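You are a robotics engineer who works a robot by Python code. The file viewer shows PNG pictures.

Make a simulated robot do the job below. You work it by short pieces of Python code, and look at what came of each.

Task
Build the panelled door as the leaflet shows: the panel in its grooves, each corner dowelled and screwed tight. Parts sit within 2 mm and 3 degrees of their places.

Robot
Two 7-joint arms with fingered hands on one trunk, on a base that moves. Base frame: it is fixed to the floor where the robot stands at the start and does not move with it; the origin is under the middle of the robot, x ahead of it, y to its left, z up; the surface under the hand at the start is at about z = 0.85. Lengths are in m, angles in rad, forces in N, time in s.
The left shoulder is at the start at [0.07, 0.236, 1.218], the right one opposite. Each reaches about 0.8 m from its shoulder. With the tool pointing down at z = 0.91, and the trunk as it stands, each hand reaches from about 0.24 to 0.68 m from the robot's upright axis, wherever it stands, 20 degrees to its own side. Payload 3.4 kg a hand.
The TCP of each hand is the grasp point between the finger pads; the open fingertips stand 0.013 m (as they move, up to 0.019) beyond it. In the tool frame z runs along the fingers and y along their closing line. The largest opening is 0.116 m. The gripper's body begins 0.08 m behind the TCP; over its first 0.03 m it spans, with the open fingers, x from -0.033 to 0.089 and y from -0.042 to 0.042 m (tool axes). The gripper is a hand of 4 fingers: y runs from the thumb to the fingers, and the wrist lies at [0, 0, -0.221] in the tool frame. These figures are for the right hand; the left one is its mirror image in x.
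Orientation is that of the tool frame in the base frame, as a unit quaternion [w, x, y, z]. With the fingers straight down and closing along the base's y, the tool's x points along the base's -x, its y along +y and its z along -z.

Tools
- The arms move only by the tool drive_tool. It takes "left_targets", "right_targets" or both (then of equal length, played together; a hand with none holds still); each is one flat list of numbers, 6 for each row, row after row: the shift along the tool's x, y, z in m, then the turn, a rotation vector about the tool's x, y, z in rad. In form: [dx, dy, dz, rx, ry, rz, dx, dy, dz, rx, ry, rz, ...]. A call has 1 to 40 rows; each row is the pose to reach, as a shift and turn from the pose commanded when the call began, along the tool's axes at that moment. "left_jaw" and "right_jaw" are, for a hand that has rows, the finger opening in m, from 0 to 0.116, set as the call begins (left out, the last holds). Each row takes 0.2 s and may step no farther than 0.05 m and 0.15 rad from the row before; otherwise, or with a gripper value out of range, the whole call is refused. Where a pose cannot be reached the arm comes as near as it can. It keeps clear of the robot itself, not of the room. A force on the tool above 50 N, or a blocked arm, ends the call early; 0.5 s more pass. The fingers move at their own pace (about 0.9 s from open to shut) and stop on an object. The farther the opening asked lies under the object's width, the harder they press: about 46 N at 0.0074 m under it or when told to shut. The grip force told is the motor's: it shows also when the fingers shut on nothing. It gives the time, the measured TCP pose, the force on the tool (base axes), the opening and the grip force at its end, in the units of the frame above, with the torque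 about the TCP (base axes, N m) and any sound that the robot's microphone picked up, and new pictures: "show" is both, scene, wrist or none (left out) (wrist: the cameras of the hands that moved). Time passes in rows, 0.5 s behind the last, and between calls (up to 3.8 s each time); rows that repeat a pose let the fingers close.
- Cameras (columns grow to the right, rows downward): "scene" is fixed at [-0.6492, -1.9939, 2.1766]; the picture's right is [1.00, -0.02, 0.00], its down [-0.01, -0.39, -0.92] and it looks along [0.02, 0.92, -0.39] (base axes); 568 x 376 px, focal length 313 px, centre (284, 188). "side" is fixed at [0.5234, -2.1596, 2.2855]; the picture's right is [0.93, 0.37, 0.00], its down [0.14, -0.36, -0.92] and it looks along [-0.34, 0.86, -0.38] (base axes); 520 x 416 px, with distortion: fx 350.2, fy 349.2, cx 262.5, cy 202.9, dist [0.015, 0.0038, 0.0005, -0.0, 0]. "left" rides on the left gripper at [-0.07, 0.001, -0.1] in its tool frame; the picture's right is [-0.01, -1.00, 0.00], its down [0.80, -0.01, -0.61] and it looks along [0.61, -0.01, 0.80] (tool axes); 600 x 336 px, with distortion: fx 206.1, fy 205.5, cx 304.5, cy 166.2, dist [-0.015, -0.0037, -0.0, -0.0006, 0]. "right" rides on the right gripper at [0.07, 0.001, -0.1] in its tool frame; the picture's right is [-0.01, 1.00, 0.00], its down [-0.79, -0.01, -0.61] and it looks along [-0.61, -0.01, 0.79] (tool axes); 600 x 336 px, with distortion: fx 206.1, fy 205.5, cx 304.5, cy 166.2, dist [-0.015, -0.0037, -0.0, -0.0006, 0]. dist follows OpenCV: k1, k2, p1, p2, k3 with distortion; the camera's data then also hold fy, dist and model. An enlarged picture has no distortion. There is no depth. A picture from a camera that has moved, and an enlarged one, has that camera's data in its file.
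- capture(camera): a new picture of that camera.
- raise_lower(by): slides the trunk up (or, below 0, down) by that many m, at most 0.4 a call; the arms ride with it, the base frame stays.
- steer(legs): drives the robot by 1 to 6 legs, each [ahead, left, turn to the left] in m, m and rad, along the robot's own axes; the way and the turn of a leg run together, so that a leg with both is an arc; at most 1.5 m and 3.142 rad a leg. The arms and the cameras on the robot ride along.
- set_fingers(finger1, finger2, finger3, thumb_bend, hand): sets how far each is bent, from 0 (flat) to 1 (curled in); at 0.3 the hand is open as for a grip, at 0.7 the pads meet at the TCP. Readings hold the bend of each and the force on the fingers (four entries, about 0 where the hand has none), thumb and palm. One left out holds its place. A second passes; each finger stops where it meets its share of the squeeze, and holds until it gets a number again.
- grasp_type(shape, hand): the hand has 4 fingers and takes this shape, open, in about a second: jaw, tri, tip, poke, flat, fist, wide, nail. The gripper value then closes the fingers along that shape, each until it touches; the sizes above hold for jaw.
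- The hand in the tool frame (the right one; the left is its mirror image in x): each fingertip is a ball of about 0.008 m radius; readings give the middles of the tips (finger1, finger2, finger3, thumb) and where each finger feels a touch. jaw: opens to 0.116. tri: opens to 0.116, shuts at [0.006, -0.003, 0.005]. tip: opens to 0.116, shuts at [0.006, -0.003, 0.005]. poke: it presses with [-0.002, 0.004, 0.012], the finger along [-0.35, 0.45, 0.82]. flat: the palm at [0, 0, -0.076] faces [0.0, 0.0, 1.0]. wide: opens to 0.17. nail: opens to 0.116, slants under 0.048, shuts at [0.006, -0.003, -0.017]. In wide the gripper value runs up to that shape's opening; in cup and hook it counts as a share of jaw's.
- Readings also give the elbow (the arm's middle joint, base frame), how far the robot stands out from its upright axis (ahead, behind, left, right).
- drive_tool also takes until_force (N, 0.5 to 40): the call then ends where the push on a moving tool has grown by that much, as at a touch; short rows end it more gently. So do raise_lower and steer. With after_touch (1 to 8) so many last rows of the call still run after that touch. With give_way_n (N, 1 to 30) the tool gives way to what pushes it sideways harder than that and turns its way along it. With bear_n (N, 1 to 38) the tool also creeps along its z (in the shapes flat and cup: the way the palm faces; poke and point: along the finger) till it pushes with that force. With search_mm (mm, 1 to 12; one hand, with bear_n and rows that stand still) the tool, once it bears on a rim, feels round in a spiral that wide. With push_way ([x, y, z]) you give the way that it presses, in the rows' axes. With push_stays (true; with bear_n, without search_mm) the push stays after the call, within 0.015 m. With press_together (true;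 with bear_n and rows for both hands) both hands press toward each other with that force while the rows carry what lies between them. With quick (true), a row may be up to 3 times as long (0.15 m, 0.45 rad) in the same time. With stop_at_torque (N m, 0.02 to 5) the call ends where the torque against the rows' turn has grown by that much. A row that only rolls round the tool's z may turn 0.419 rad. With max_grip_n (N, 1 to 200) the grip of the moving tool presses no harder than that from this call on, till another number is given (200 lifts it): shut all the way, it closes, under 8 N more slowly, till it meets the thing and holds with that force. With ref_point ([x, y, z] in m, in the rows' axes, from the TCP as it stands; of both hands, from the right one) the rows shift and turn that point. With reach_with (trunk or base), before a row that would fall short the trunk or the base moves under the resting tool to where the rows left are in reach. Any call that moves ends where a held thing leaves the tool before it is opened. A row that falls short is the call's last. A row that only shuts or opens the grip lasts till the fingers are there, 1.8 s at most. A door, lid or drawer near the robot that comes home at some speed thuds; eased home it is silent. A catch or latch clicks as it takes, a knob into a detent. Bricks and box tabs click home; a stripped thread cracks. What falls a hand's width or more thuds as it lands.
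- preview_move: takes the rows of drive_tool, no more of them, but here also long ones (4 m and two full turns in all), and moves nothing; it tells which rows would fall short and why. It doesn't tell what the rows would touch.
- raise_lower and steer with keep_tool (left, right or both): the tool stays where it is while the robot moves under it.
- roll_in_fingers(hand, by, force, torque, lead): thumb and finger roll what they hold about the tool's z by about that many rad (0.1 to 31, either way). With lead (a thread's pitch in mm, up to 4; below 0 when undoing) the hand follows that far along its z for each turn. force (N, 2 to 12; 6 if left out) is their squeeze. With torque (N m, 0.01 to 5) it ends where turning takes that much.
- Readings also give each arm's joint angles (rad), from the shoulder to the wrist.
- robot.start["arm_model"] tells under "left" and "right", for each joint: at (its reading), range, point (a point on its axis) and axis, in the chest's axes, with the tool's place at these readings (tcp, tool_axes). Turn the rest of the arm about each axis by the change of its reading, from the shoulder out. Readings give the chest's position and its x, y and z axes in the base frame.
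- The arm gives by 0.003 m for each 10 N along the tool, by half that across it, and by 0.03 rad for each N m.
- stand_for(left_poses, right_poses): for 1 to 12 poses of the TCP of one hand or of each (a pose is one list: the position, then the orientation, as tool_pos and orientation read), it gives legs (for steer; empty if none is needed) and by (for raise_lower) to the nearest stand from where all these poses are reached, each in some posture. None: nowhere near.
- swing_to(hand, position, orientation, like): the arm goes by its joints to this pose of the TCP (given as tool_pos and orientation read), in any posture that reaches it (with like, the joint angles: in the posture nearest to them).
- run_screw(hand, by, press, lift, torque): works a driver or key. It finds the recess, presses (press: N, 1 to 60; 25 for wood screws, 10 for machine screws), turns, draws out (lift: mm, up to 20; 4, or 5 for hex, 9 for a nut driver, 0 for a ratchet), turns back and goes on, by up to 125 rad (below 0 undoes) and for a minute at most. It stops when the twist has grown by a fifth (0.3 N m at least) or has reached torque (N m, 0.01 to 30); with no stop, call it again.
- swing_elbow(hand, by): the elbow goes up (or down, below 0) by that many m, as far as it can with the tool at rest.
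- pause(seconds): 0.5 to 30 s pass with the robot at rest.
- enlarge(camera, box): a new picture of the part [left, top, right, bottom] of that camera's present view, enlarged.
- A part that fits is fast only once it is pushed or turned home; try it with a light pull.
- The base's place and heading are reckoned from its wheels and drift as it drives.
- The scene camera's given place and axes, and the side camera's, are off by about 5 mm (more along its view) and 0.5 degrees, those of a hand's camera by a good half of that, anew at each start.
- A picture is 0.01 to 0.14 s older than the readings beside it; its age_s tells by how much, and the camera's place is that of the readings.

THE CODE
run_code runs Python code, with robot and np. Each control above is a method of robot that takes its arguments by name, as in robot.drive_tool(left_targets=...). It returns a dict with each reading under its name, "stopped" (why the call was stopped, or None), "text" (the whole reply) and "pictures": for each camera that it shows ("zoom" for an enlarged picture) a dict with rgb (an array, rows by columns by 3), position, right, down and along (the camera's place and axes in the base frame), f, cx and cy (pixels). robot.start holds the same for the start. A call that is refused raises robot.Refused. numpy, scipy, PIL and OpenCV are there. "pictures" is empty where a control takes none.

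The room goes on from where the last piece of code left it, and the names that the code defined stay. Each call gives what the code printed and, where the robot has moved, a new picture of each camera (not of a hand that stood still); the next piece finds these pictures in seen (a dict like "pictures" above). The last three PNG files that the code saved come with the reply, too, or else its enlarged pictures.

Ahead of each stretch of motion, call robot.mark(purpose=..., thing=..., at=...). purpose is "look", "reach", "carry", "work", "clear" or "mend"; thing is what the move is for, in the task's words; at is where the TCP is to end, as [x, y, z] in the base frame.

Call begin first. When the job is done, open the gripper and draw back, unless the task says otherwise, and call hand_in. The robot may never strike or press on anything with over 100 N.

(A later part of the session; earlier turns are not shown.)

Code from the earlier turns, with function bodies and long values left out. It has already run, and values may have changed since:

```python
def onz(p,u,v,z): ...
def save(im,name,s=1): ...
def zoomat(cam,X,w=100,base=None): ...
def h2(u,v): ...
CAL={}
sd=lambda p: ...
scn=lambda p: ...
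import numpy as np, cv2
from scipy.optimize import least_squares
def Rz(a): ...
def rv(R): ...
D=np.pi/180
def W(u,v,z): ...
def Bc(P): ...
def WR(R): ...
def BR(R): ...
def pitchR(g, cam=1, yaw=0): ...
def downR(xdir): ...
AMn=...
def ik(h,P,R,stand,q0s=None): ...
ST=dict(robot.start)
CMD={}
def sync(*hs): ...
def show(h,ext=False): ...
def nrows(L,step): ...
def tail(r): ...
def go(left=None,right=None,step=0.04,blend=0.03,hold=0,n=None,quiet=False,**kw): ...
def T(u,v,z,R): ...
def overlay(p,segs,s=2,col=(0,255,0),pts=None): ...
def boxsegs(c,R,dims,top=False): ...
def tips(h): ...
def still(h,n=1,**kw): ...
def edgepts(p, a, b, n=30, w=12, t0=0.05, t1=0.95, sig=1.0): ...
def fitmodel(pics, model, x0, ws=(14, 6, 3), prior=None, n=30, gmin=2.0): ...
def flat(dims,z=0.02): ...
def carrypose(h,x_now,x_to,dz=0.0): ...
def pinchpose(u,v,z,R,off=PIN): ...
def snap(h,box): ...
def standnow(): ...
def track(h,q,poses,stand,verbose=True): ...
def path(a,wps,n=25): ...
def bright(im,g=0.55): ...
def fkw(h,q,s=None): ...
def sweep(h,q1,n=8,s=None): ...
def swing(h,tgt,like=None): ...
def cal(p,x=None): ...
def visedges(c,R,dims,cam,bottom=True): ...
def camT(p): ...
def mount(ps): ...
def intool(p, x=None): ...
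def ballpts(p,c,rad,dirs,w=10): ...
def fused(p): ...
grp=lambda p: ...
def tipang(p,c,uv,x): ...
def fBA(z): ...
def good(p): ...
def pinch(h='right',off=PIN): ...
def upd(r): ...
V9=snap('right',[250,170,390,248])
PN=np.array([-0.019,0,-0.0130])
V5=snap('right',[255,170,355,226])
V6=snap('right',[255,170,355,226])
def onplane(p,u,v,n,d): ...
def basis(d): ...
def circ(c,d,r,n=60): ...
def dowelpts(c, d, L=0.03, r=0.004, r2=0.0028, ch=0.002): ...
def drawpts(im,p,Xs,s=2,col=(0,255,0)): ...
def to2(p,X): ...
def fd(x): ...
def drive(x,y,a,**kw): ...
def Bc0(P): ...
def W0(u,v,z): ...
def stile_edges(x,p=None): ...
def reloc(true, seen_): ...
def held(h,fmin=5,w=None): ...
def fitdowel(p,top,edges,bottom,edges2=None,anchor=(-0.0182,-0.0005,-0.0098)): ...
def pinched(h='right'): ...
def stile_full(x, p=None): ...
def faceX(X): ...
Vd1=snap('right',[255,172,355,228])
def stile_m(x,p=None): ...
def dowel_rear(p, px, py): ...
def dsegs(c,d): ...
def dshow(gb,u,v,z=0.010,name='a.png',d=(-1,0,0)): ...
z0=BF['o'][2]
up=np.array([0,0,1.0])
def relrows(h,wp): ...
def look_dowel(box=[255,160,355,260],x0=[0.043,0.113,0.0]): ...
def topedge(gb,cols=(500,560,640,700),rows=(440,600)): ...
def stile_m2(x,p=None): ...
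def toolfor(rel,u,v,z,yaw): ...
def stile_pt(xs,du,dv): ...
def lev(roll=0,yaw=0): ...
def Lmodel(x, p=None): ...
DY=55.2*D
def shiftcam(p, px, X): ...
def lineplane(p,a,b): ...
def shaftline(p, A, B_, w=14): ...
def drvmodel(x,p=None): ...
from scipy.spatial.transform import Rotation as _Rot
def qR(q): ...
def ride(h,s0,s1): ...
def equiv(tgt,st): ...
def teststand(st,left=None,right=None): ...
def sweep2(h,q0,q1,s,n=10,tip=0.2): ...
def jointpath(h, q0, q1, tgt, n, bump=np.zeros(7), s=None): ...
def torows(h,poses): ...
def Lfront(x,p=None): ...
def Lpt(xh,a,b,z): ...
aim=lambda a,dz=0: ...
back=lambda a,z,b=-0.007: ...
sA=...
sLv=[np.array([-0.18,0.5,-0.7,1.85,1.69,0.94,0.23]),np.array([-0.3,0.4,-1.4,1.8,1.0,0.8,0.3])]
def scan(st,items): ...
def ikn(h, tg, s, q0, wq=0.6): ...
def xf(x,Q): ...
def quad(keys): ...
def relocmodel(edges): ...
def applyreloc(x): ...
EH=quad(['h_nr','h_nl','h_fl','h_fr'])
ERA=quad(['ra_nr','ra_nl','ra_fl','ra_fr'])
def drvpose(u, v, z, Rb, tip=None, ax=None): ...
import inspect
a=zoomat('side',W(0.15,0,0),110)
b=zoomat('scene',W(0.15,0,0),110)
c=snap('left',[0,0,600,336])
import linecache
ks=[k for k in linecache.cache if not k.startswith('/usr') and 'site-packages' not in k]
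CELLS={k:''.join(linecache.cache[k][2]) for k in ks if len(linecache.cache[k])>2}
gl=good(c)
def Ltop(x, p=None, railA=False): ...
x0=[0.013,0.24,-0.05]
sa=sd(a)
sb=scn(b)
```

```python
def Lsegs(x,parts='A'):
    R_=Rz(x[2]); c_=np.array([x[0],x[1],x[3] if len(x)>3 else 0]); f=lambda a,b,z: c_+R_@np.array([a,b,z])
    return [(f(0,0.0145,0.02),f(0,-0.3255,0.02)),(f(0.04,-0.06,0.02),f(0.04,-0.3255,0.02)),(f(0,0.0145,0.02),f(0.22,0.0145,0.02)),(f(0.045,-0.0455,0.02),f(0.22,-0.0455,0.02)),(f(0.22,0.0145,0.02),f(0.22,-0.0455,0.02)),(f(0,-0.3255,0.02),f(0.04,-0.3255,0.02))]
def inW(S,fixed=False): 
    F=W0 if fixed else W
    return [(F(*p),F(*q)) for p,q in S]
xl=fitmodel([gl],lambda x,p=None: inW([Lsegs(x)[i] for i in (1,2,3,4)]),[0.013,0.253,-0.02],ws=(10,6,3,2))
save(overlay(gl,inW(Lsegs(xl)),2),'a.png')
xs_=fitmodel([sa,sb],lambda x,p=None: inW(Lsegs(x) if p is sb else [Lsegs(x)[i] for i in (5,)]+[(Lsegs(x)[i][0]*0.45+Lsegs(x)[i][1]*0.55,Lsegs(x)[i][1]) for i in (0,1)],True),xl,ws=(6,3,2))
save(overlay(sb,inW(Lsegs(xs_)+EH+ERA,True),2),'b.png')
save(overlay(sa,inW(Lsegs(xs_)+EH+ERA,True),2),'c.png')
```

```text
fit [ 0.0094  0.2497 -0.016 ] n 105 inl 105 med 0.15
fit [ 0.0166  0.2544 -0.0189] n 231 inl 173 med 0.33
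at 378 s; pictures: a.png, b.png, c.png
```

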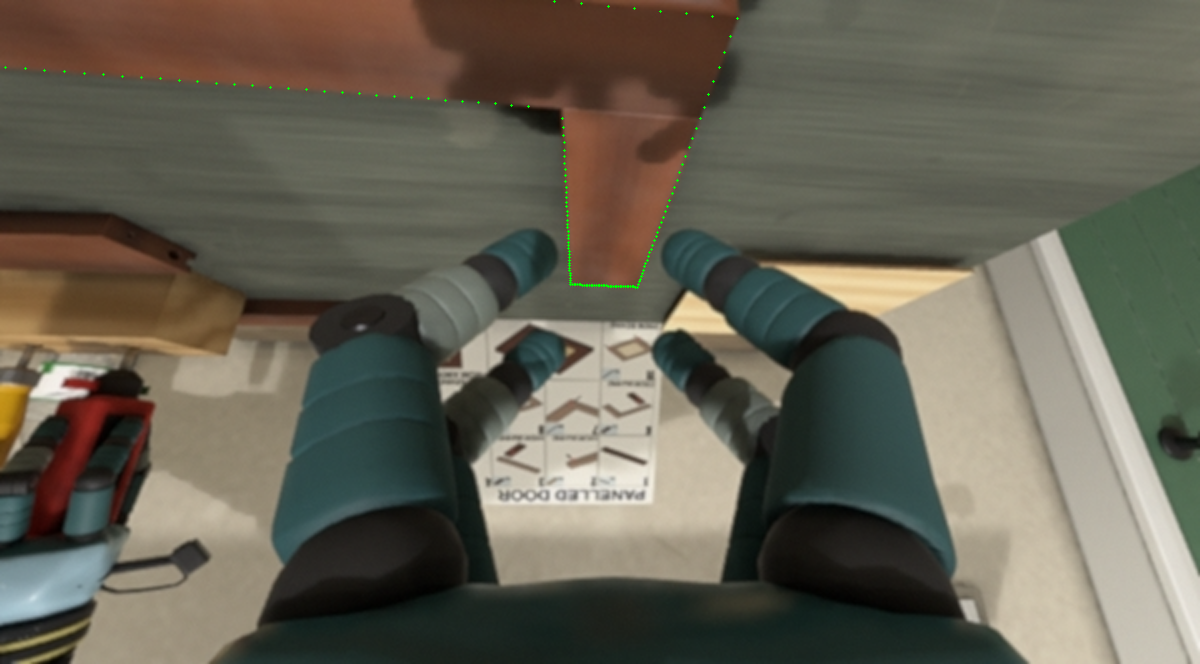

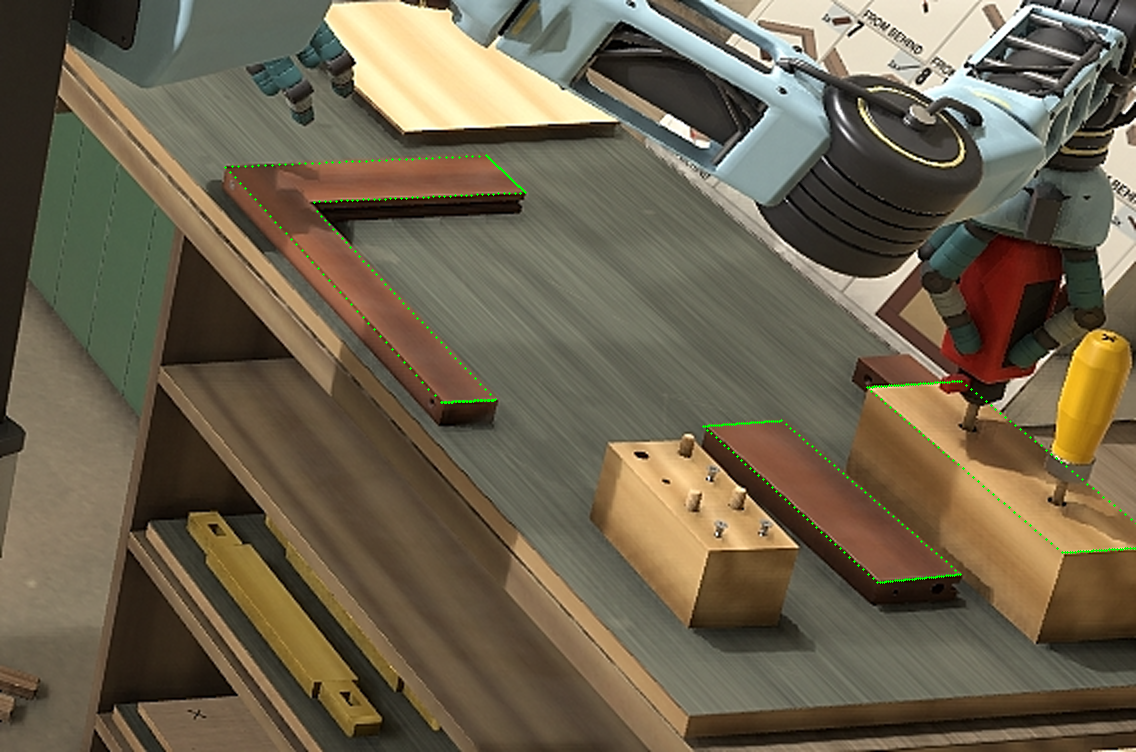

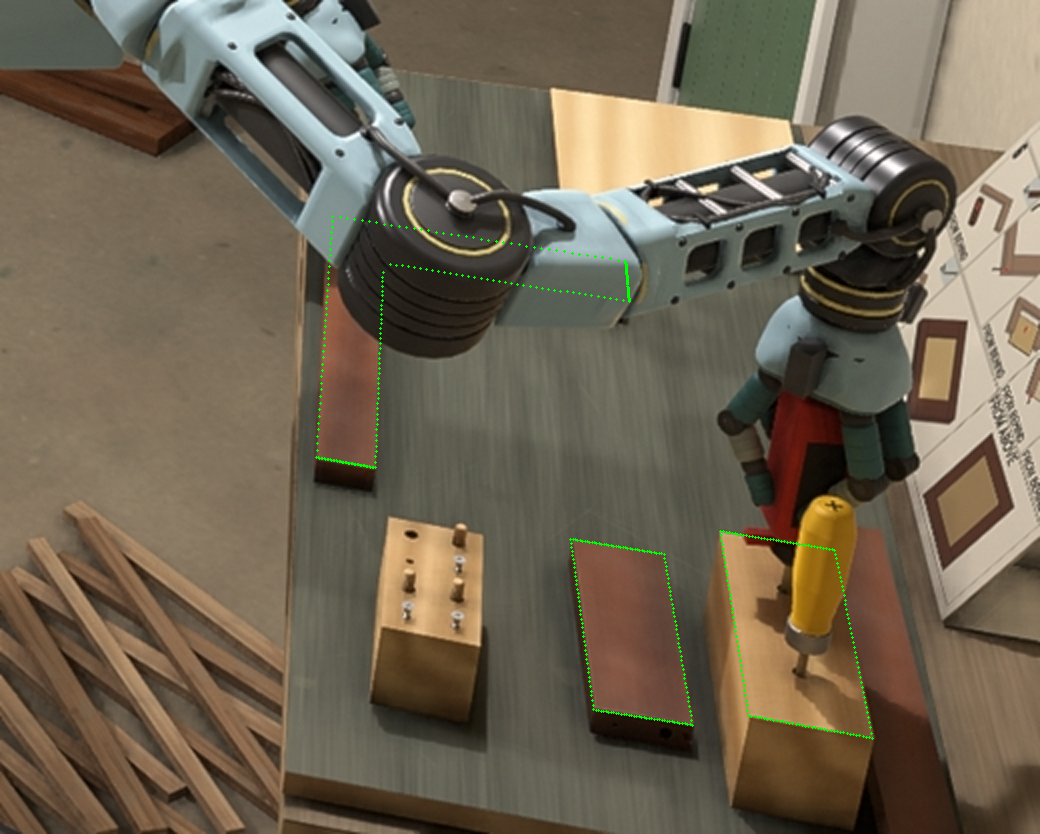

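```python
s0=standnow(); print(s0)
qnow=np.array(ST['right_joint angles'])
d2=np.array([0.0985,-0.2055,0.068]); Rp2=pitchR(85*D,1,-22*D)
top=T(0.2939,-0.2091,0.255,downR(DY)); qtop=ikn('right',top,s0,qnow)
pre2=pinchpose(d2[0]-0.004,d2[1],0.098,Rp2,PN)
for sd_ in sLv+[qtop]: 
    for o in ik('right',*pre2,s0,[sd_]): print(o)
feed2=pinchpose(0.082,-0.029,0.004,downR(-1*D),PN)
for o in ik('right',*feed2,s0,sA+sLv): print('feed',o)
print(AMn['right']['rg'])
```

```text
(0.1395, -0.0182, 0.414, 1.3337)
right ik [ 0.98  1.04 -0.73  1.56  1.27 -1.87  1.27] err 0.0
(True, 0.42, array([-0.66,  0.63, -0.55,  2.09,  1.7 ,  1.45,  0.34]), 0.0011420515594085768)
(True, 0.42, array([-0.66,  0.63, -0.55,  2.09,  1.7 ,  1.45,  0.34]), 0.0011420480278371754)
(False, 0.0, array([-0.92, -0.3 , -0.02,  2.29, -1.57, -0.51,  3.  ]), 13.497376659224523)
feed (True, 0.36, array([ 0.16,  0.51, -0.7 ,  1.84,  0.5 , -1.62,  2.64]), 0.006046847001528244)
feed (True, 0.32, array([ 0.05,  0.37, -0.54,  1.84,  0.35, -1.69,  2.49]), 0.010583544154043546)
feed (True, 0.3, array([ 0.01,  0.31, -0.47,  1.84,  0.28, -1.71,  2.43]), 0.007072157588685673)
feed (True, 0.02, array([-0.14, -0.29, -0.05,  1.84,  2.85,  1.7 , -1.27]), 0.008196279405674658)
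feed (True, 0.02, array([-0.14, -0.29, -0.05,  1.84,  2.85,  1.7 , -1.27]), 0.008195792167106959)
[[-1.1519  2.9671]
 [-0.4014  2.5656]
 [-2.5656  2.5656]
 [ 0.0349  2.5133]
 [-2.8623  2.8623]
 [-2.0071  2.0071]
 [-3.002   3.002 ]]
at 378 s; pictures: none, as the robot has not moved
```

```python
PNm=np.array([0.019,0,-0.013])
mir=np.array([1,1,1,1,1,1,1])
qL=np.array(ST['left_joint angles']); print(qL, AMn['left']['rg'].T)
seedsL=[qL]+[np.array([0.5,0.5,-1.2,1.6,a,b,c_]) for a in(-1,0.5,2) for b in(-1,0.5) for c_ in(-2.5,0,2.5)]
def uniq(L):
    out=[]
    for o in L:
        if o[0] and not any(np.abs(o[2]-p[2]).max()<0.4 for p in out): out.append(o)
    return out
for yw in(-30,-45,-60):
    t=pinchpose(d2[0],d2[1],0.07,pitchR(85*D,-1,yw*D),PNm)
    print(yw,[(o[1],o[2]) for o in uniq(ik('left',*t,s0,seedsL))])
t=pinchpose(0.082,-0.029,0.004,pitchR(0,-1,0),PNm)
print('feed',[(o[1],o[2]) for o in uniq(ik('left',*t,s0,seedsL))])
for g_,cam in((20,1),(20,-1),(35,1),(35,-1)):
  for h in('left','right'):
    t=pinchpose(0.0,-0.029,0.012,pitchR(g_*D,cam,0),np.array([0.019*cam,0,0.005]))
    print('back',h,g_,cam,[(o[1],o[2]) for o in uniq(ik(h,*t,s0,seedsL))])
```

```text
[ 1.086  0.88  -1.798  2.377  0.293 -1.302 -0.093] [[-1.1519 -0.4014 -2.5656  0.0349 -2.8623 -2.0071 -3.002 ]
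 [ 2.9671  2.5656  2.5656  2.5133  2.8623  2.0071  3.002 ]]
-30 [(0.0, array([ 0.27, -0.4 , -1.55,  0.83,  1.56,  0.66,  0.43])), (0.0, array([ 0.27, -0.4 , -1.56,  0.83, -1.57, -0.66, -2.72]))]
-45 [(0.12, array([ 0.37, -0.28, -1.55,  0.95,  1.38,  0.39,  0.64])), (0.12, array([ 0.32, -0.28, -1.47,  0.95, -1.87, -0.35, -2.47])), (0.1, array([ 0.19, -0.3 , -1.28,  0.95,  0.85,  0.25,  0.86])), (0.0, array([-0.02, -0.4 , -0.95,  0.95,  2.68, -0.2 , -1.37]))]
-60 [(0.16, array([ 0.49, -0.24, -1.56,  0.92,  0.51,  0.27,  1.58])), (0.15, array([ 0.62, -0.25, -1.76,  0.92, -2.12, -0.35, -1.83])), (0.09, array([ 0.22, -0.31, -1.1 ,  0.92,  2.28, -0.31, -0.69]))]
feed [(0.03, array([ 0.83, -0.37, -1.5 ,  0.81,  0.83, -1.35,  2.5 ])), (0.03, array([ 0.92, -0.37, -1.65,  0.81, -2.14,  1.29, -0.59]))]
back left 20 1 [(0.4, array([ 0.49, -0.01, -1.63,  1.68,  0.15, -1.57, -0.22])), (0.33, array([-0.  , -0.07, -1.24,  1.68, -0.3 , -1.54, -0.67])), (0.17, array([ 1.17, -0.23, -2.15,  1.68, -2.4 ,  1.29, -2.78])), (0.17, array([-0.32, -0.23, -1.  ,  1.68,  2.55,  1.4 ,  2.19]))]
back right 20 1 [(0.26, array([ 0.97,  0.62, -2.09,  2.25,  0.33, -1.53, -2.46])), (0.26, array([-0.7 ,  0.09, -0.55,  2.25, -0.53, -1.36,  2.39])), (0.26, array([-0.73,  0.04, -0.53,  2.25,  2.59,  1.33, -0.8 ])), (0.16, array([ 1.18,  0.5 , -2.28,  2.25, -2.71,  1.46,  0.86]))]
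back left 20 -1 [(0.28, array([-0.13, -0.13, -1.14,  1.68, -0.42, -1.49,  2.36])), (0.25, array([ 1.02, -0.15, -2.04,  1.68, -2.52,  1.38,  0.25])), (0.19, array([ 1.12, -0.21, -2.11,  1.68,  0.7 , -1.32, -2.82])), (0.18, array([-0.3 , -0.22, -1.01,  1.68,  2.57,  1.41, -0.94]))]
back right 20 -1 [(0.26, array([ 0.39,  0.74, -1.55,  2.25,  0.08, -1.62,  0.27])), (0.26, array([-0.46,  0.39, -0.75,  2.25, -0.37, -1.51, -0.44])), (0.26, array([-0.02,  0.67, -1.15,  2.25, -0.11, -1.61, -0.03])), (0.26, array([-0.76, -0.01, -0.51,  2.25,  2.57,  1.3 ,  2.29])), (0.18, array([ 1.22,  0.47, -2.32,  2.25, -2.69,  1.44, -2.24]))]
back left 35 1 [(0.45, array([ 0.33,  0.05, -1.66,  1.69, -0.28, -1.49, -0.19])), (0.28, array([-0.41, -0.12, -1.05,  1.69,  2.32,  1.12,  2.35])), (0.13, array([ 1.07, -0.27, -2.26,  1.69, -2.73,  1.44, -2.6 ]))]
back right 35 1 [(0.34, array([-0.81,  0.12, -0.61,  2.17, -0.89, -1.07,  2.63])), (0.34, array([-0.63,  0.33, -0.77,  2.17,  2.34,  1.26, -0.33])), (0.25, array([ 0.7 ,  0.58, -2.03,  2.17, -0.07, -1.76, -2.49])), (0.04, array([ 1.24,  0.13, -2.52,  2.17, -2.72,  1.65,  1.25]))]
back left 35 -1 [(0.39, array([-0.17, -0.01, -1.24,  1.69, -0.66, -1.28,  2.54])), (0.31, array([-0.35, -0.09, -1.1 ,  1.69,  2.36,  1.17, -0.74])), (0.23, array([ 0.93, -0.17, -2.16,  1.69,  0.28, -1.49, -2.74])), (0.09, array([ 1.03, -0.24, -2.23,  1.69, -2.77,  1.45,  0.5 ]))]
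back right 35 -1 [(0.34, array([ 0.12,  0.67, -1.48,  2.17, -0.42, -1.65,  0.22])), (0.34, array([-0.43,  0.49, -0.96,  2.17, -0.69, -1.42, -0.16])), (0.32, array([-0.83,  0.09, -0.59,  2.17,  2.25,  1.05,  2.61])), (0.11, array([ 0.17,  0.67, -1.53,  2.17,  2.75,  1.67, -2.89])), (0.04, array([ 1.24,  0.13, -2.53,  2.17, -2.72,  1.65, -1.89]))]
at 378 s; pictures: none, as the robot has not moved
```

```python
qpre=np.array([-0.66,0.63,-0.55,2.09,1.7,1.45,0.34])
sweep2('right',qtop,qpre,s0,tip=0.013)
qfeed=np.array([0.16,0.51,-0.7,1.84,0.5,-1.62,2.64])
print(); sweep2('right',qpre,qfeed,s0,tip=0.013)
def totrot(h,q0,q1,bump=np.zeros(7)):
    Rs=[fkw(h,q0*(1-t)+q1*t+bump*4*t*(1-t),s0) for t in np.linspace(0,1,41)]
    return sum(np.linalg.norm(rv(a[1].T@b[1])) for a,b in zip(Rs,Rs[1:])),sum(np.linalg.norm(a[0]-b[0]) for a,b in zip(Rs,Rs[1:]))
print(totrot('right',qtop,qpre),totrot('right',qpre,qfeed))
# cartesian tracking
q=track('right',qpre,path(pre2,[pinchpose(0.082,-0.029,0.03,downR(-1*D),PN)],20),s0)
q=track('right',qtop,path(top,[T(0.2,-0.2,0.25,pitchR(30*D,1,30*D)),pre2],30),s0)
```

```text
0.0 tcp [ 0.294 -0.209  0.255] tip [ 0.294 -0.209  0.242] x [0.57 0.82 0.  ] elbow [ 0.05 -0.37  0.39] wrist [ 0.29 -0.21  0.48]
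0.1 tcp [ 0.302 -0.134  0.2  ] tip [ 0.303 -0.131  0.187] x [0.42 0.87 0.25] elbow [ 0.04 -0.36  0.37] wrist [ 0.28 -0.19  0.41]
0.2 tcp [ 0.294 -0.062  0.163] tip [ 0.296 -0.055  0.152] x [0.3  0.82 0.5 ] elbow [ 0.02 -0.36  0.34] wrist [ 0.26 -0.17  0.35]
0.3 tcp [ 0.278 -0.001  0.145] tip [0.281 0.007 0.136] x [0.21 0.67 0.71] elbow [ 0.01 -0.36  0.31] wrist [ 0.23 -0.15  0.3 ]
0.4 tcp [0.261 0.039 0.143] tip [0.266 0.049 0.136] x [0.16 0.47 0.87] elbow [-0.02 -0.36  0.29] wrist [ 0.19 -0.14  0.25]
0.5 tcp [0.249 0.054 0.149] tip [0.255 0.065 0.145] x [0.12 0.26 0.96] elbow [-0.05 -0.36  0.27] wrist [ 0.15 -0.13  0.21]
0.6 tcp [0.24  0.042 0.155] tip [0.249 0.052 0.153] x [0.09 0.07 0.99] elbow [-0.08 -0.36  0.26] wrist [ 0.1  -0.13  0.18]
0.7 tcp [0.23  0.003 0.154] tip [0.241 0.01  0.154] x [ 0.05 -0.06  1.  ] elbow [-0.11 -0.36  0.25] wrist [ 0.05 -0.13  0.16]
0.8 tcp [ 0.21  -0.058  0.144] tip [ 0.223 -0.054  0.144] x [ 0.02 -0.11  0.99] elbow [-0.15 -0.37  0.25] wrist [-0.   -0.13  0.14]
0.9 tcp [ 0.171 -0.133  0.128] tip [ 0.184 -0.134  0.128] x [ 0.02 -0.09  1.  ] elbow [-0.19 -0.37  0.25] wrist [-0.05 -0.13  0.13]
1.0 tcp [ 0.107 -0.212  0.115] tip [ 0.119 -0.217  0.114] x [ 0.08 -0.03  1.  ] elbow [-0.23 -0.37  0.27] wrist [-0.1  -0.13  0.13]

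0.0 tcp [ 0.107 -0.212  0.115] tip [ 0.119 -0.217  0.114] x [ 0.08 -0.03  1.  ] elbow [-0.23 -0.37  0.27] wrist [-0.1  -0.13  0.13]
0.1 tcp [ 0.143 -0.132  0.128] tip [ 0.156 -0.133  0.127] x [ 0.01 -0.24  0.97] elbow [-0.21 -0.37  0.25] wrist [-0.08 -0.12  0.13]
0.2 tcp [ 0.156 -0.051  0.139] tip [ 0.169 -0.048  0.139] x [ 0.1  -0.39  0.92] elbow [-0.2  -0.36  0.25] wrist [-0.06 -0.11  0.14]
0.3 tcp [0.148 0.021 0.141] tip [0.159 0.029 0.141] x [ 0.28 -0.43  0.86] elbow [-0.18 -0.35  0.24] wrist [-0.04 -0.1   0.14]
0.4 tcp [0.127 0.078 0.13 ] tip [0.135 0.088 0.129] x [ 0.49 -0.34  0.8 ] elbow [-0.17 -0.34  0.23] wrist [-0.02 -0.09  0.14]
0.5 tcp [0.101 0.114 0.105] tip [0.107 0.125 0.102] x [ 0.67 -0.16  0.72] elbow [-0.15 -0.33  0.22] wrist [ 0.   -0.08  0.15]
0.6 tcp [0.079 0.125 0.07 ] tip [0.082 0.137 0.065] x [0.81 0.05 0.59] elbow [-0.13 -0.32  0.22] wrist [ 0.02 -0.07  0.16]
0.7 tcp [0.068 0.113 0.033] tip [0.069 0.123 0.025] x [0.89 0.21 0.41] elbow [-0.12 -0.31  0.22] wrist [ 0.04 -0.06  0.17]
0.8 tcp [0.069 0.079 0.002] tip [ 0.069  0.086 -0.009] x [0.94 0.26 0.21] elbow [-0.1  -0.3   0.22] wrist [ 0.06 -0.05  0.18]
0.9 tcp [ 0.081  0.029 -0.015] tip [ 0.081  0.033 -0.027] x [0.98 0.18 0.05] elbow [-0.08 -0.3   0.22] wrist [ 0.08 -0.04  0.2 ]
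1.0 tcp [ 0.1   -0.029 -0.01 ] tip [ 0.099 -0.029 -0.023] x [ 1.   -0.02 -0.01] elbow [-0.06 -0.29  0.22] wrist [ 0.1  -0.03  0.21]
(np.float64(2.974376622440606), np.float64(0.6173724608739765)) (np.float64(3.313301352227059), np.float64(0.6053326899422409))
  end q [-0.14 -0.29 -0.07  1.92  2.84  1.79 -1.28] worst err 0.01 min margin 0.03
  end q [ 1.72  2.56 -2.57  2.51 -0.43 -0.43  3.  ] worst err 45.85 min margin 0.0
at 378 s; pictures: none, as the robot has not moved
```

```python
OBST={'block':(0.045,0.112,-0.312,-0.188,0.078),'holder':(0.263,0.333,-0.345,-0.155,0.07),'driver':(0.265,0.33,-0.24,-0.175,0.225),'yellow':(0.28,0.315,-0.315,-0.28,0.2),'low':(0.0,0.39,-0.4,0.57,0.02)}
HANDPTS=np.array([[x,y,z] for x in(-0.028,0.028) for y,z in((0.012,0.005),(-0.012,0.005),(0.06,-0.04),(-0.06,-0.04),(0.042,-0.1),(-0.042,-0.1))]+[[x,y,-0.221] for x,y in((0.05,0),(-0.05,0),(0,0.05),(0,-0.05))]+[[0.085,0,-0.1]])
def clear_(P,R,pts=HANDPTS,obst=None):
    X=Bc(P+pts@R.T); m=9
    for k,(u0,u1,v0,v1,zt) in (obst or OBST).items():
        d=np.stack([np.maximum(u0-X[:,0],X[:,0]-u1),np.maximum(v0-X[:,1],X[:,1]-v1),X[:,2]-zt],1)
        dd=np.where((d>0).any(1),np.linalg.norm(np.maximum(d,0),axis=1),d.max(1)); m=min(m,dd.min())
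    d=(0.425+0.58*X[:,2]-X[:,0])*0.865
    return min(m,d.min())
def qcurve(q0,q1,b,t): return q0*(1-t)+q1*t+b[:7]*4*t*(1-t)+b[7:14]*10.4*t*(1-t)*(1-2*t)
def optpath(h,q0,q1,s=None,pts=HANDPTS,cl=0.025,n=16,obst=None,wr=0.12,margin=0.2):
    s=s or standnow(); rg=AMn[h]['rg']; ts=np.linspace(0,1,n+1)
    if h=='left': pts=pts*[-1,1,1]
    c0=clear_(*fkw(h,q0,s)[:2],pts,obst); c1=clear_(*fkw(h,q1,s)[:2],pts,obst)
    def f(b):
        Q=np.array([qcurve(q0,q1,b,t) for t in ts]); F=[fkw(h,q,s) for q in Q]; res=[]
        for a,c_ in zip(F,F[1:]): res+=list(c_[0]-a[0])+list(wr*rv(c_[1]@a[1].T))
        res+=list(0.035*np.diff(Q,axis=0).ravel())
        for t,(P,R,_) in zip(ts[1:-1],F[1:-1]): res.append(3*max(0,min(cl,c0+0.25*t,c1+0.25*(1-t))-clear_(P,R,pts,obst)))
        res+=list(0.3*np.maximum(0,margin-np.minimum(Q-rg[:,0],rg[:,1]-Q))[1:-1].ravel())
        return np.array(res)
    r=least_squares(f,np.zeros(14),max_nfev=40); b=r.x
    F=[fkw(h,qcurve(q0,q1,b,t),s) for t in np.linspace(0,1,41)]
    print('rot',round(sum(np.linalg.norm(rv(a[1].T@c_[1])) for a,c_ in zip(F,F[1:])),2),'len',round(sum(np.linalg.norm(a[0]-c_[0]) for a,c_ in zip(F,F[1:])),3),'minclear',round(min(clear_(P,R,pts,obst) for P,R,_ in F[3:-3]),3))
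    return b
def curveposes(h,q0,q1,b,start,tgt,n=None,s=None,lim=(0.04,0.135),ease=0.35,verbose=False):
    # poses along the joint curve, evenly spaced in the larger of shift and turn, end errors spread
    Pa,Ra,_=fkw(h,q0,s); Pb,Rb,_=fkw(h,q1,s)
    def at(t):
        P,R,_=fkw(h,qcurve(q0,q1,b,t),s); dP=(start[0]-Pa)*(1-t)+(tgt[0]-Pb)*t; dR=rv(start[1]@Ra.T)*(1-t)+rv(tgt[1]@Rb.T)*t
        return P+dP,_Rot.from_rotvec(dR).as_matrix()@R
    ts=np.linspace(0,1,101); F=[at(t) for t in ts]
    L=np.r_[0,np.cumsum([max(np.linalg.norm(a[0]-c_[0])/lim[0],np.linalg.norm(rv(a[1].T@c_[1]))/lim[1]) for a,c_ in zip(F,F[1:])])]
    n=n or int(np.ceil(L[-1]*(1+ease*0.5))); x=np.arange(1,n+1)/n; x=(1-ease)*x+ease*(3*x*x-2*x**3)
    tt=np.interp(x*L[-1],L,ts); out=[at(t) for t in tt]
    if verbose:
        for t,(P,R) in list(zip(tt,out))[::2]: print(round(t,2),Bc(P).round(3),BR(R)[:,2].round(2),qcurve(q0,q1,b,t).round(2))
    return out
b1=optpath('right',qtop,qpre); p1=curveposes('right',qtop,qpre,b1,top,pre2,verbose=True); print(len(p1)); track('right',qtop,p1,s0)
up2=pinchpose(d2[0],d2[1],0.092,Rp2,PN); qup=ikn('right',up2,s0,qpre)
over2=pinchpose(0.088,-0.031,0.022,downR(-1*D),PN); qov=ikn('right',over2,s0,[0.4,0.8,-0.7,1.8,0.8,-1.6,2.6])
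b2=optpath('right',qup,qov,pts=np.vstack([HANDPTS,[[-0.043,0,-0.013]]])); p2=curveposes('right',qup,qov,b2,up2,over2,verbose=True); print(len(p2)); track('right',qup,p2,s0)
```

```text
rot 2.26 len 0.261 minclear 0.023
0.03 [ 0.289 -0.218  0.258] [ 0.05  0.06 -1.  ] [ 0.96  1.16 -0.75  1.64  1.36 -1.76  1.26]
0.12 [ 0.267 -0.226  0.257] [ 0.16  0.21 -0.96] [ 0.86  1.46 -0.79  1.84  1.59 -1.41  1.23]
0.23 [ 0.235 -0.217  0.242] [ 0.27  0.38 -0.89] [ 0.67  1.77 -0.84  2.05  1.82 -0.9   1.19]
0.36 [ 0.217 -0.208  0.22 ] [ 0.44  0.47 -0.77] [ 0.4   2.   -0.89  2.21  1.99 -0.31  1.13]
0.51 [ 0.209 -0.21   0.194] [ 0.64  0.46 -0.61] [ 0.07  2.07 -0.91  2.31  2.06  0.31  1.03]
0.66 [ 0.19  -0.21   0.169] [ 0.81  0.41 -0.42] [-0.24  1.93 -0.89  2.33  2.05  0.85  0.88]
0.78 [ 0.162 -0.208  0.151] [ 0.93  0.29 -0.24] [-0.45  1.64 -0.82  2.28  1.97  1.19  0.73]
0.86 [ 0.14  -0.21   0.138] [ 0.99  0.09 -0.13] [-0.57  1.32 -0.74  2.22  1.88  1.36  0.59]
0.93 [ 0.124 -0.211  0.129] [ 0.99 -0.12 -0.08] [-0.63  1.01 -0.66  2.17  1.8   1.43  0.48]
0.98 [ 0.112 -0.212  0.12 ] [ 0.95 -0.3  -0.08] [-0.66  0.75 -0.58  2.11  1.73  1.45  0.38]
20
  end q [ 1.72  2.56 -2.57  2.51 -0.43 -0.43  3.  ] worst err 45.85 min margin 0.0
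right ik [-0.64  0.62 -0.55  2.07  1.71  1.44  0.35] err 0.0
right ik [ 0.31  0.64 -0.85  1.88  0.65 -1.59  2.76] err 0.0
rot 2.44 len 0.258 minclear 0.004
0.05 [ 0.113 -0.193  0.114] [ 0.95 -0.3  -0.08] [-0.73  0.49 -0.45  2.08  1.58  1.25  0.36]
0.14 [ 0.121 -0.17   0.128] [ 0.99 -0.13 -0.05] [-0.86  0.31 -0.26  2.12  1.33  0.87  0.45]
0.23 [ 0.129 -0.148  0.134] [ 0.99  0.08 -0.07] [-0.93  0.22 -0.12  2.17  1.13  0.53  0.6 ]
0.32 [ 0.132 -0.124  0.129] [ 0.94  0.29 -0.16] [-0.95  0.2  -0.01  2.23  0.96  0.2   0.79]
0.41 [ 0.129 -0.101  0.116] [ 0.83  0.45 -0.32] [-0.92  0.23  0.06  2.28  0.81 -0.13  1.04]
0.5 [ 0.126 -0.083  0.1  ] [ 0.68  0.54 -0.5 ] [-0.84  0.31  0.08  2.32  0.67 -0.46  1.34]
0.61 [ 0.126 -0.071  0.087] [ 0.53  0.53 -0.67] [-0.69  0.42  0.04  2.33  0.58 -0.79  1.68]
0.71 [ 0.127 -0.06   0.075] [ 0.39  0.45 -0.8 ] [-0.49  0.53 -0.08  2.3   0.52 -1.07  2.02]
0.81 [ 0.126 -0.049  0.061] [ 0.26  0.34 -0.9 ] [-0.25  0.61 -0.26  2.21  0.52 -1.3   2.31]
0.9 [ 0.12  -0.039  0.041] [ 0.14  0.21 -0.97] [-0.01  0.65 -0.5   2.09  0.56 -1.46  2.55]
0.97 [ 0.111 -0.032  0.019] [ 0.04  0.07 -1.  ] [ 0.22  0.65 -0.74  1.95  0.62 -1.56  2.71]
22
  end q [ 1.47  0.77 -2.57  1.76  2.86  0.03  1.42] worst err 36.14 min margin 0.0
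at 378 s; pictures: none, as the robot has not moved
```

```python
src=inspect.getsource(optpath).replace("margin=0.2):","margin=0.2,wq=0.035):").replace("0.035*np.diff(Q,axis=0).ravel()","(wq*np.diff(Q,axis=0)*np.array([2,2,2,2,1,1,1])).ravel()")
exec(src)
sync('right')
lift=[(CMD['right'][0]+dz*up,CMD['right'][1]) for dz in(0,0,0.012,0.04,0.075)]
for wq in(0.04,0.06,0.09):
    b1=optpath('right',qtop,qpre,wq=wq); p1=curveposes('right',qtop,qpre,b1,top,pre2); print(len(p1)); track('right',qtop,p1,s0)
    r=robot.preview_move(right_targets=torows('right',lift+[top]+p1)); print(r['text'][:200])
    b2=optpath('right',qup,qov,pts=np.vstack([HANDPTS,[[-0.043,0,-0.013]]]),wq=wq); p2=curveposes('right',qup,qov,b2,up2,over2); print(len(p2)); track('right',qup,p2,s0)
```

```text
rot 2.6 len 0.379 minclear 0.022
23
  end q [-0.32  0.89 -0.95  2.09  1.93  1.76  0.42] worst err 0.04 min margin 0.24
right max step 0.036 0.133
every row is in reach
right fingertips at the last pose, as now bent (base frame): [[0.563, -0.213, 1.008], [0.561, -0.21, 0.97], [0.569, -0.18, 0.97], [0.572, -0.182, 1.01]]
rot 2.43 len 0.264 minclear 0.004
22
  end q [ 1.47  0.78 -2.57  1.77  2.86  0.04  1.42] worst err 36.14 min margin 0.0
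rot 2.67 len 0.401 minclear 0.021
24
  end q [-0.47  0.8  -0.78  2.09  1.84  1.65  0.38] worst err 0.15 min margin 0.23
right max step 0.036 0.131
every row is in reach
right fingertips at the last pose, as now bent (base frame): [[0.563, -0.213, 1.008], [0.561, -0.21, 0.97], [0.569, -0.18, 0.97], [0.572, -0.182, 1.01]]
rot 2.72 len 0.276 minclear 0.005
24
  end q [ 0.76  0.8  -1.39  1.88  0.91 -1.35  3.  ] worst err 25.17 min margin 0.0
rot 2.68 len 0.408 minclear 0.017
24
  end q [-0.5   0.78 -0.75  2.09  1.83  1.63  0.37] worst err 0.11 min margin 0.23
right max step 0.036 0.131
every row is in reach
right fingertips at the last pose, as now bent (base frame): [[0.563, -0.213, 1.008], [0.561, -0.21, 0.97], [0.569, -0.18, 0.97], [0.572, -0.182, 1.01]]
rot 3.02 len 0.316 minclear 0.003
27
  end q [ 0.76  0.8  -1.39  1.88  0.91 -1.35  3.  ] worst err 4.24 min margin 0.0
at 378 s; pictures: scene, side
```

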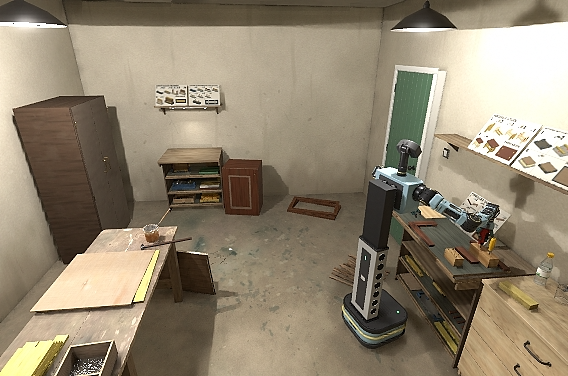

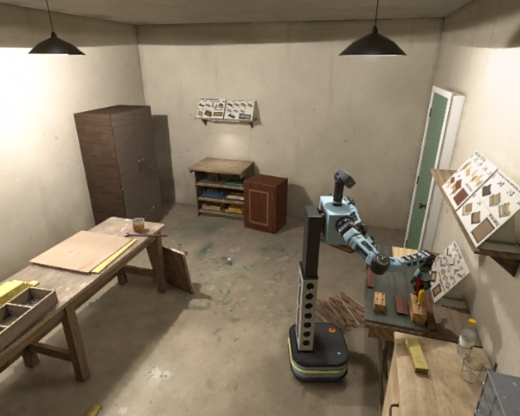

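```python
robot.mark(purpose='clear',thing='electric driver',at=list(top[0]))
r=upd(robot.grasp_type(shape='nail',hand='right')); sync('right'); show('right',1); print(tail(r))
assert ST['right_grip_width']>0.09
r=go(right=[top],step=0.035)
assert not r['stopped']
q0=np.array(ST['right_joint angles']); s0=standnow(); qpre=ikn('right',pre2,s0,[-0.6,0.66,-0.62,2.09,1.73,1.5,0.35])
b1=optpath('right',q0,qpre,wq=0.05); p1=curveposes('right',q0,qpre,b1,CMD['right'],pre2); rows=torows('right',p1)
r=robot.preview_move(right_targets=rows); print(r['text'][:60]); assert r['text'].startswith('every row is in reach')
robot.mark(purpose='reach',thing='second dowel',at=list(pinchpose(*d2,Rp2,PN)[0]))
r=upd(robot.drive_tool(right_targets=rows,right_jaw=0.018,max_grip_n=5)); sync('right'); show('right',1); print(r['stopped'],tail(r),pinch('right',PN))
V=snap('right',[230,150,390,240]); g=good(V)
save(overlay(g,[(W(d2[0],d2[1],0.075),W(d2[0],d2[1],0.061))],2,pts=tips('right')),'a.png')
save(zoomat('side',W0(0.15,-0.2,0.08),70),'b.png',2)
```

```text
right B [ 0.2945 -0.2084  0.1445] z [-0.026 -0.025 -0.999] x [ 0.57   0.821 -0.035] F [-0.   0.7  2.1] T [0.03 0.02 0.  ] w 0.1146 gf 0.1 q [ 0.81  1.01 -0.81  1.49  1.18 -1.65  1.24]
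   tips [[0.0193, 0.0621, 0.0062], [-0.0184, 0.0594, 0.0079], [-0.0198, -0.0616, 0.007], [0.019, -0.061, 0.0052]] bend [0.33, 0.35, 0.33, 0.31] ff [0.0, 0.1, 0.3, 0.1, 0.0, 1.4]
stops so far: 1, the hardest at 51 N
right B [ 0.294  -0.2118  0.2556] z [-0.004 -0.002 -1.   ] x [ 0.571  0.821 -0.003] F [0.7 0.3 0.1] T [-0.01  0.   -0.03] w 0.1151 gf 0.0 q [ 0.96  1.05 -0.71  1.57  1.27 -1.88  1.26]
   err mm [ 0.1 -2.7  0.6] rot [-0.002  0.004  0.   ]
stopped: None | right joints allow a turn about the tool's z of: [1.745, -4.189] | stops so far: 1, the hardest at 51 N
right ik [-0.61  0.68 -0.6   2.09  1.74  1.5   0.35] err 0.0
rot 2.63 len 0.387 minclear 0.022
right max step 0.023 0.134
every row is in reach
right fingertips at the last pose, as 
right B [ 0.1063 -0.2114  0.1166] z [ 0.925 -0.369 -0.09 ] x [ 0.087 -0.026  0.996] F [ 0.2  0.2 -0.8] T [0.   0.03 0.01] w 0.018 gf 0.1 q [-0.38  0.88 -0.9   2.11  1.9   1.73  0.4 ]
   tips [[0.0197, 0.017, -0.0176], [-0.0181, 0.0169, -0.0181], [-0.0189, -0.0174, -0.0165], [0.0189, -0.0175, -0.0172]] bend [0.69, 0.69, 0.69, 0.48] ff [0.1, 0.0, 0.1, 0.0, 0.0, 0.0]
None right joints allow a turn about the tool's z of: [2.618, -3.491] | stops so far: 1, the hardest at 51 N [ 0.0927 -0.2061  0.0988]
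at 385 s; pictures: scene, right, side, a.png, b.png
```

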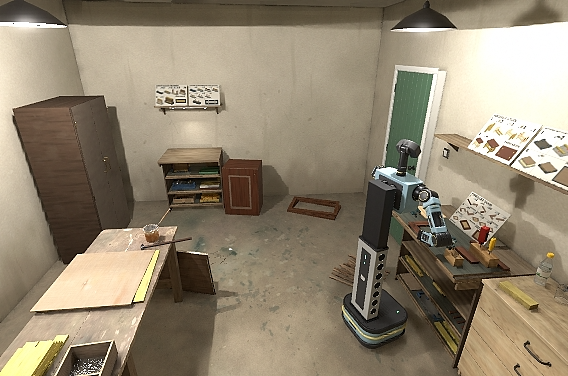

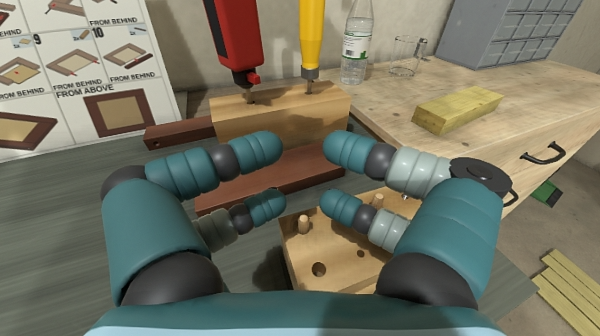

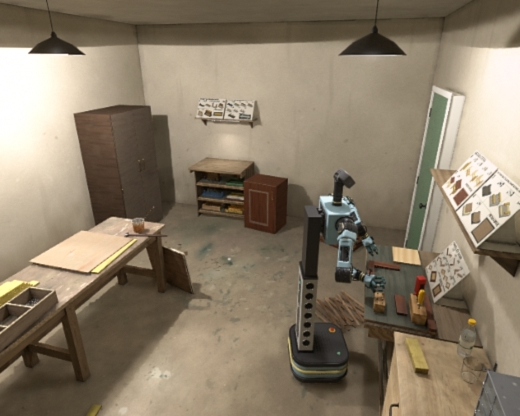

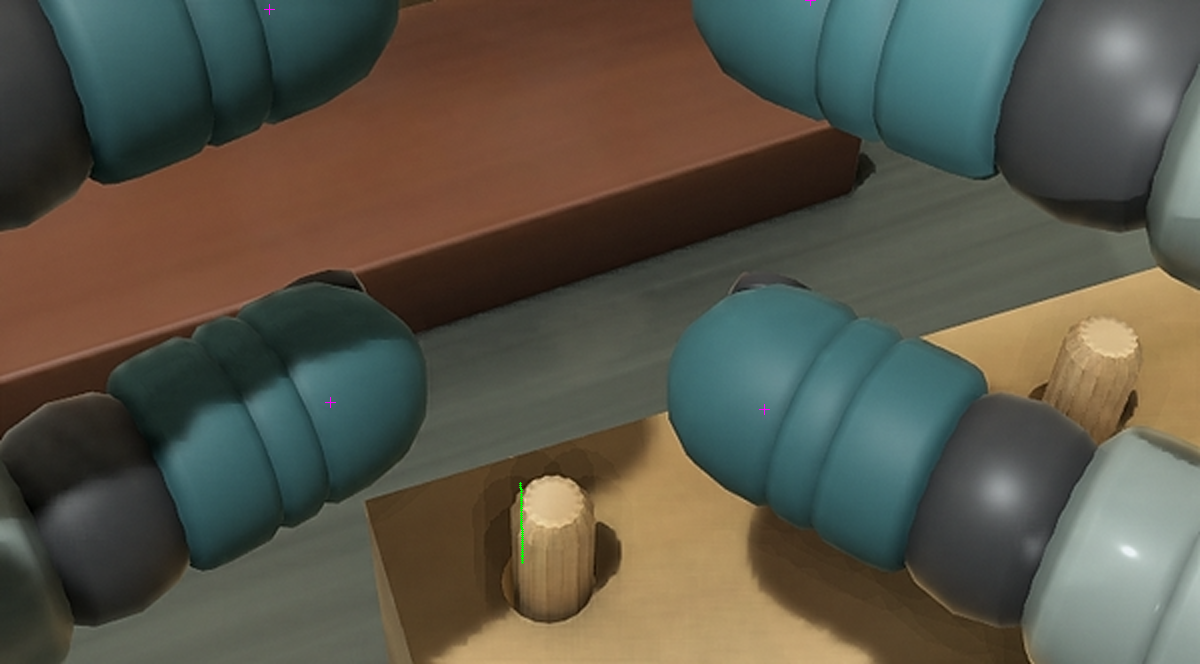

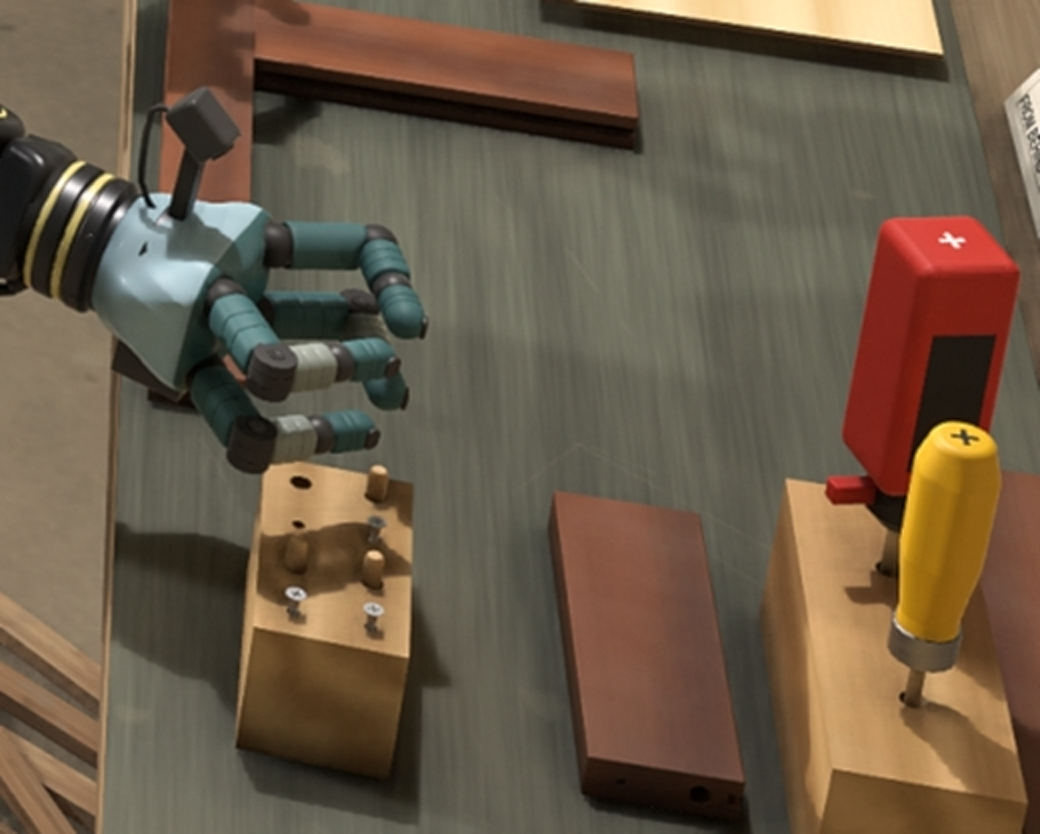

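```python
Vw=snap('right',[265,185,425,290]); gw=good(Vw); save(bright(Vw,0.8),'a.png',2); print(Vw['rgb'].shape)
print('top',Bc(onz(g,*h2(553,501),z0+0.0751)),'hole',Bc(onz(g,*h2(549,590),z0+0.0609)),'corner',Bc(onz(g,*h2(366,499),z0+0.0609)),'fr',Bc(onz(g,*h2(1107,339),z0+0.0751)))
```

```text
(332, 600, 3)
top [ 0.0954 -0.2076  0.0751] hole [ 0.0947 -0.2069  0.0609] corner [ 0.1115 -0.1929  0.0609] fr [ 0.0924 -0.2679  0.0751]
at 385 s; pictures: a.png
```

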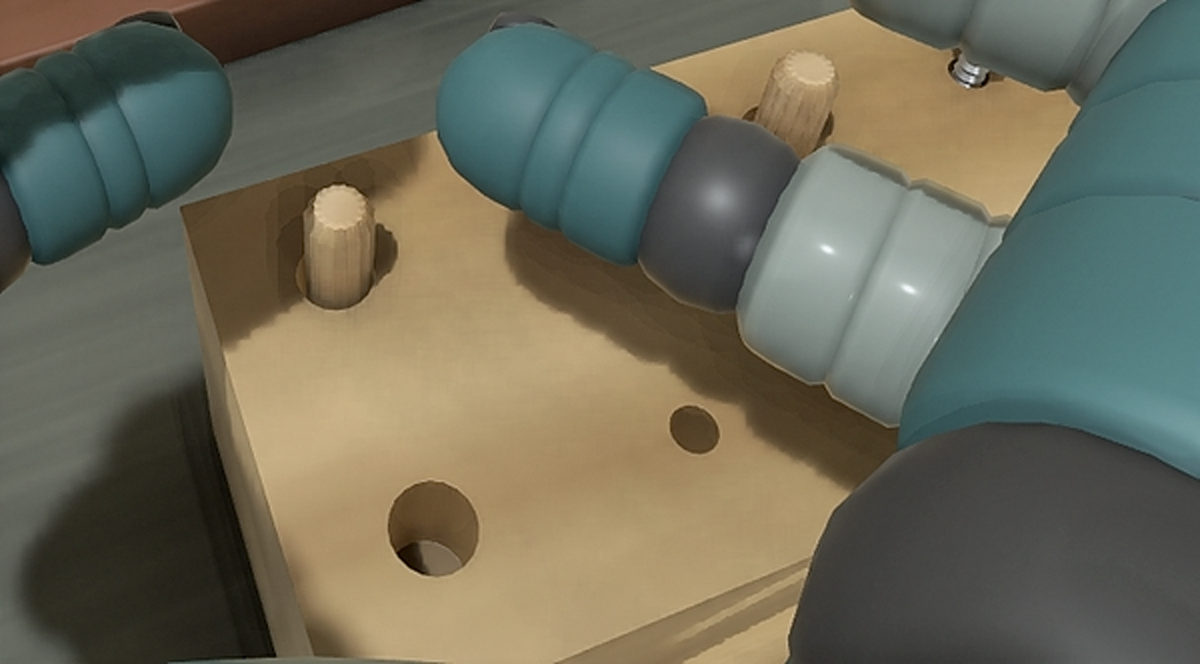

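```python
for zz in(0.059,0.060,0.061,0.062):
    A_=Bc(onz(gw,*h2(433.5,528),z0+zz)); B_=Bc(onz(gw,*h2(694.5,430),z0+zz)); C_=Bc(onz(gw,*h2(336,276),z0+zz)); E_=Bc(onz(gw,*h2(969,72),z0+zz))
    print(zz,A_,B_,C_,np.linalg.norm(A_-B_).round(4),np.linalg.norm(A_-C_).round(4),np.linalg.norm(E_-C_).round(4))
# where the first dowel sat in the tool before a good closing
print('V5 first pick',onplane(intool(V5),*h2(607,215),np.array([1,0,0]),0.0751-0.0851))
print(V5['tool'][0],Bc(V5['tool'][0]))
q0=np.array(ST['right_joint angles']); qup=ikn('right',up2,s0,q0)
DP=np.vstack([HANDPTS[[0,1,6,7]]*[1,1,0]+[0,0,-0.013],HANDPTS[[2,3,4,5,8,9,10,11,12,13,14,15,16]],[[-0.043,0,-0.013]]])
for qs in([0.16,0.51,-0.7,1.84,0.5,-1.62,2.64],[0.0,0.3,-0.47,1.84,0.28,-1.71,2.43]):
  qov=ikn('right',over2,s0,qs)
  for wq in(0.06,0.1):
    b2=optpath('right',qup,qov,pts=DP,wq=wq); p2=curveposes('right',qup,qov,b2,up2,over2); print(len(p2)); track('right',qup,p2,s0)
    r=robot.preview_move(right_targets=torows('right',[up2]+p2)); print(r['text'][:300])
```

```text
0.059 [ 0.066  -0.2064  0.059 ] [ 0.0647 -0.2371  0.059 ] [ 0.0965 -0.2076  0.059 ] 0.0307 0.0305 0.0925
0.06 [ 0.0656 -0.2062  0.06  ] [ 0.0644 -0.2367  0.06  ] [ 0.0959 -0.2074  0.06  ] 0.0305 0.0303 0.0919
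0.061 [ 0.0653 -0.206   0.061 ] [ 0.0641 -0.2363  0.061 ] [ 0.0954 -0.2071  0.061 ] 0.0303 0.0301 0.0912
0.062 [ 0.065  -0.2058  0.062 ] [ 0.0638 -0.2358  0.062 ] [ 0.0948 -0.2069  0.062 ] 0.0301 0.0299 0.0905
V5 first pick [-0.01    0.0017 -0.0143]
[ 0.5343 -0.1988  0.9566] [ 0.0779 -0.2115  0.0851]
right ik [-0.36  0.85 -0.9   2.07  1.91  1.72  0.41] err 0.0
right ik [ 0.18  0.52 -0.68  1.88  0.52 -1.67  2.64] err 0.0
rot 2.9 len 0.272 minclear 0.008
26
  end q [ 0.29  0.62 -0.83  1.88  0.64 -1.6   2.75] worst err 0.04 min margin 0.26
right max step 0.014 0.131
every row is in reach
right fingertips at the last pose, as now bent (base frame): [[0.567, -0.032, 0.899], [0.529, -0.035, 0.899], [0.527, -0.001, 0.898], [0.565, 0.002, 0.9]]
rot 3.06 len 0.314 minclear 0.01
27
  end q [ 0.27  0.6  -0.79  1.88  0.61 -1.62  2.72] worst err 0.07 min margin 0.28
right max step 0.018 0.133
every row is in reach
right fingertips at the last pose, as now bent (base frame): [[0.567, -0.032, 0.899], [0.529, -0.035, 0.899], [0.527, -0.001, 0.898], [0.565, 0.002, 0.9]]
right ik [ 0.03  0.31 -0.45  1.88  0.3  -1.77  2.42] err 0.0
rot 2.71 len 0.272 minclear 0.003
24
  end q [ 1.47  0.77 -2.57  1.75  2.86  0.    1.44] worst err 36.16 min margin 0.0
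right max step 0.016 0.132
every row is in reach
right fingertips at the last pose, as now bent (base frame): [[0.567, -0.032, 0.899], [0.529, -0.035, 0.899], [0.527, -0.001, 0.898], [0.565, 0.002, 0.9]]
rot 3.05 len 0.335 minclear 0.011
27
  end q [ 0.76  0.8  -1.39  1.88  0.91 -1.35  3.  ] worst err 16.4 min margin 0.0
right max step 0.021 0.132
every row is in reach
right fingertips at the last pose, as now bent (base frame): [[0.567, -0.032, 0.899], [0.529, -0.035, 0.899], [0.527, -0.001, 0.898], [0.565, 0.002, 0.9]]
at 385 s; pictures: scene, side
```

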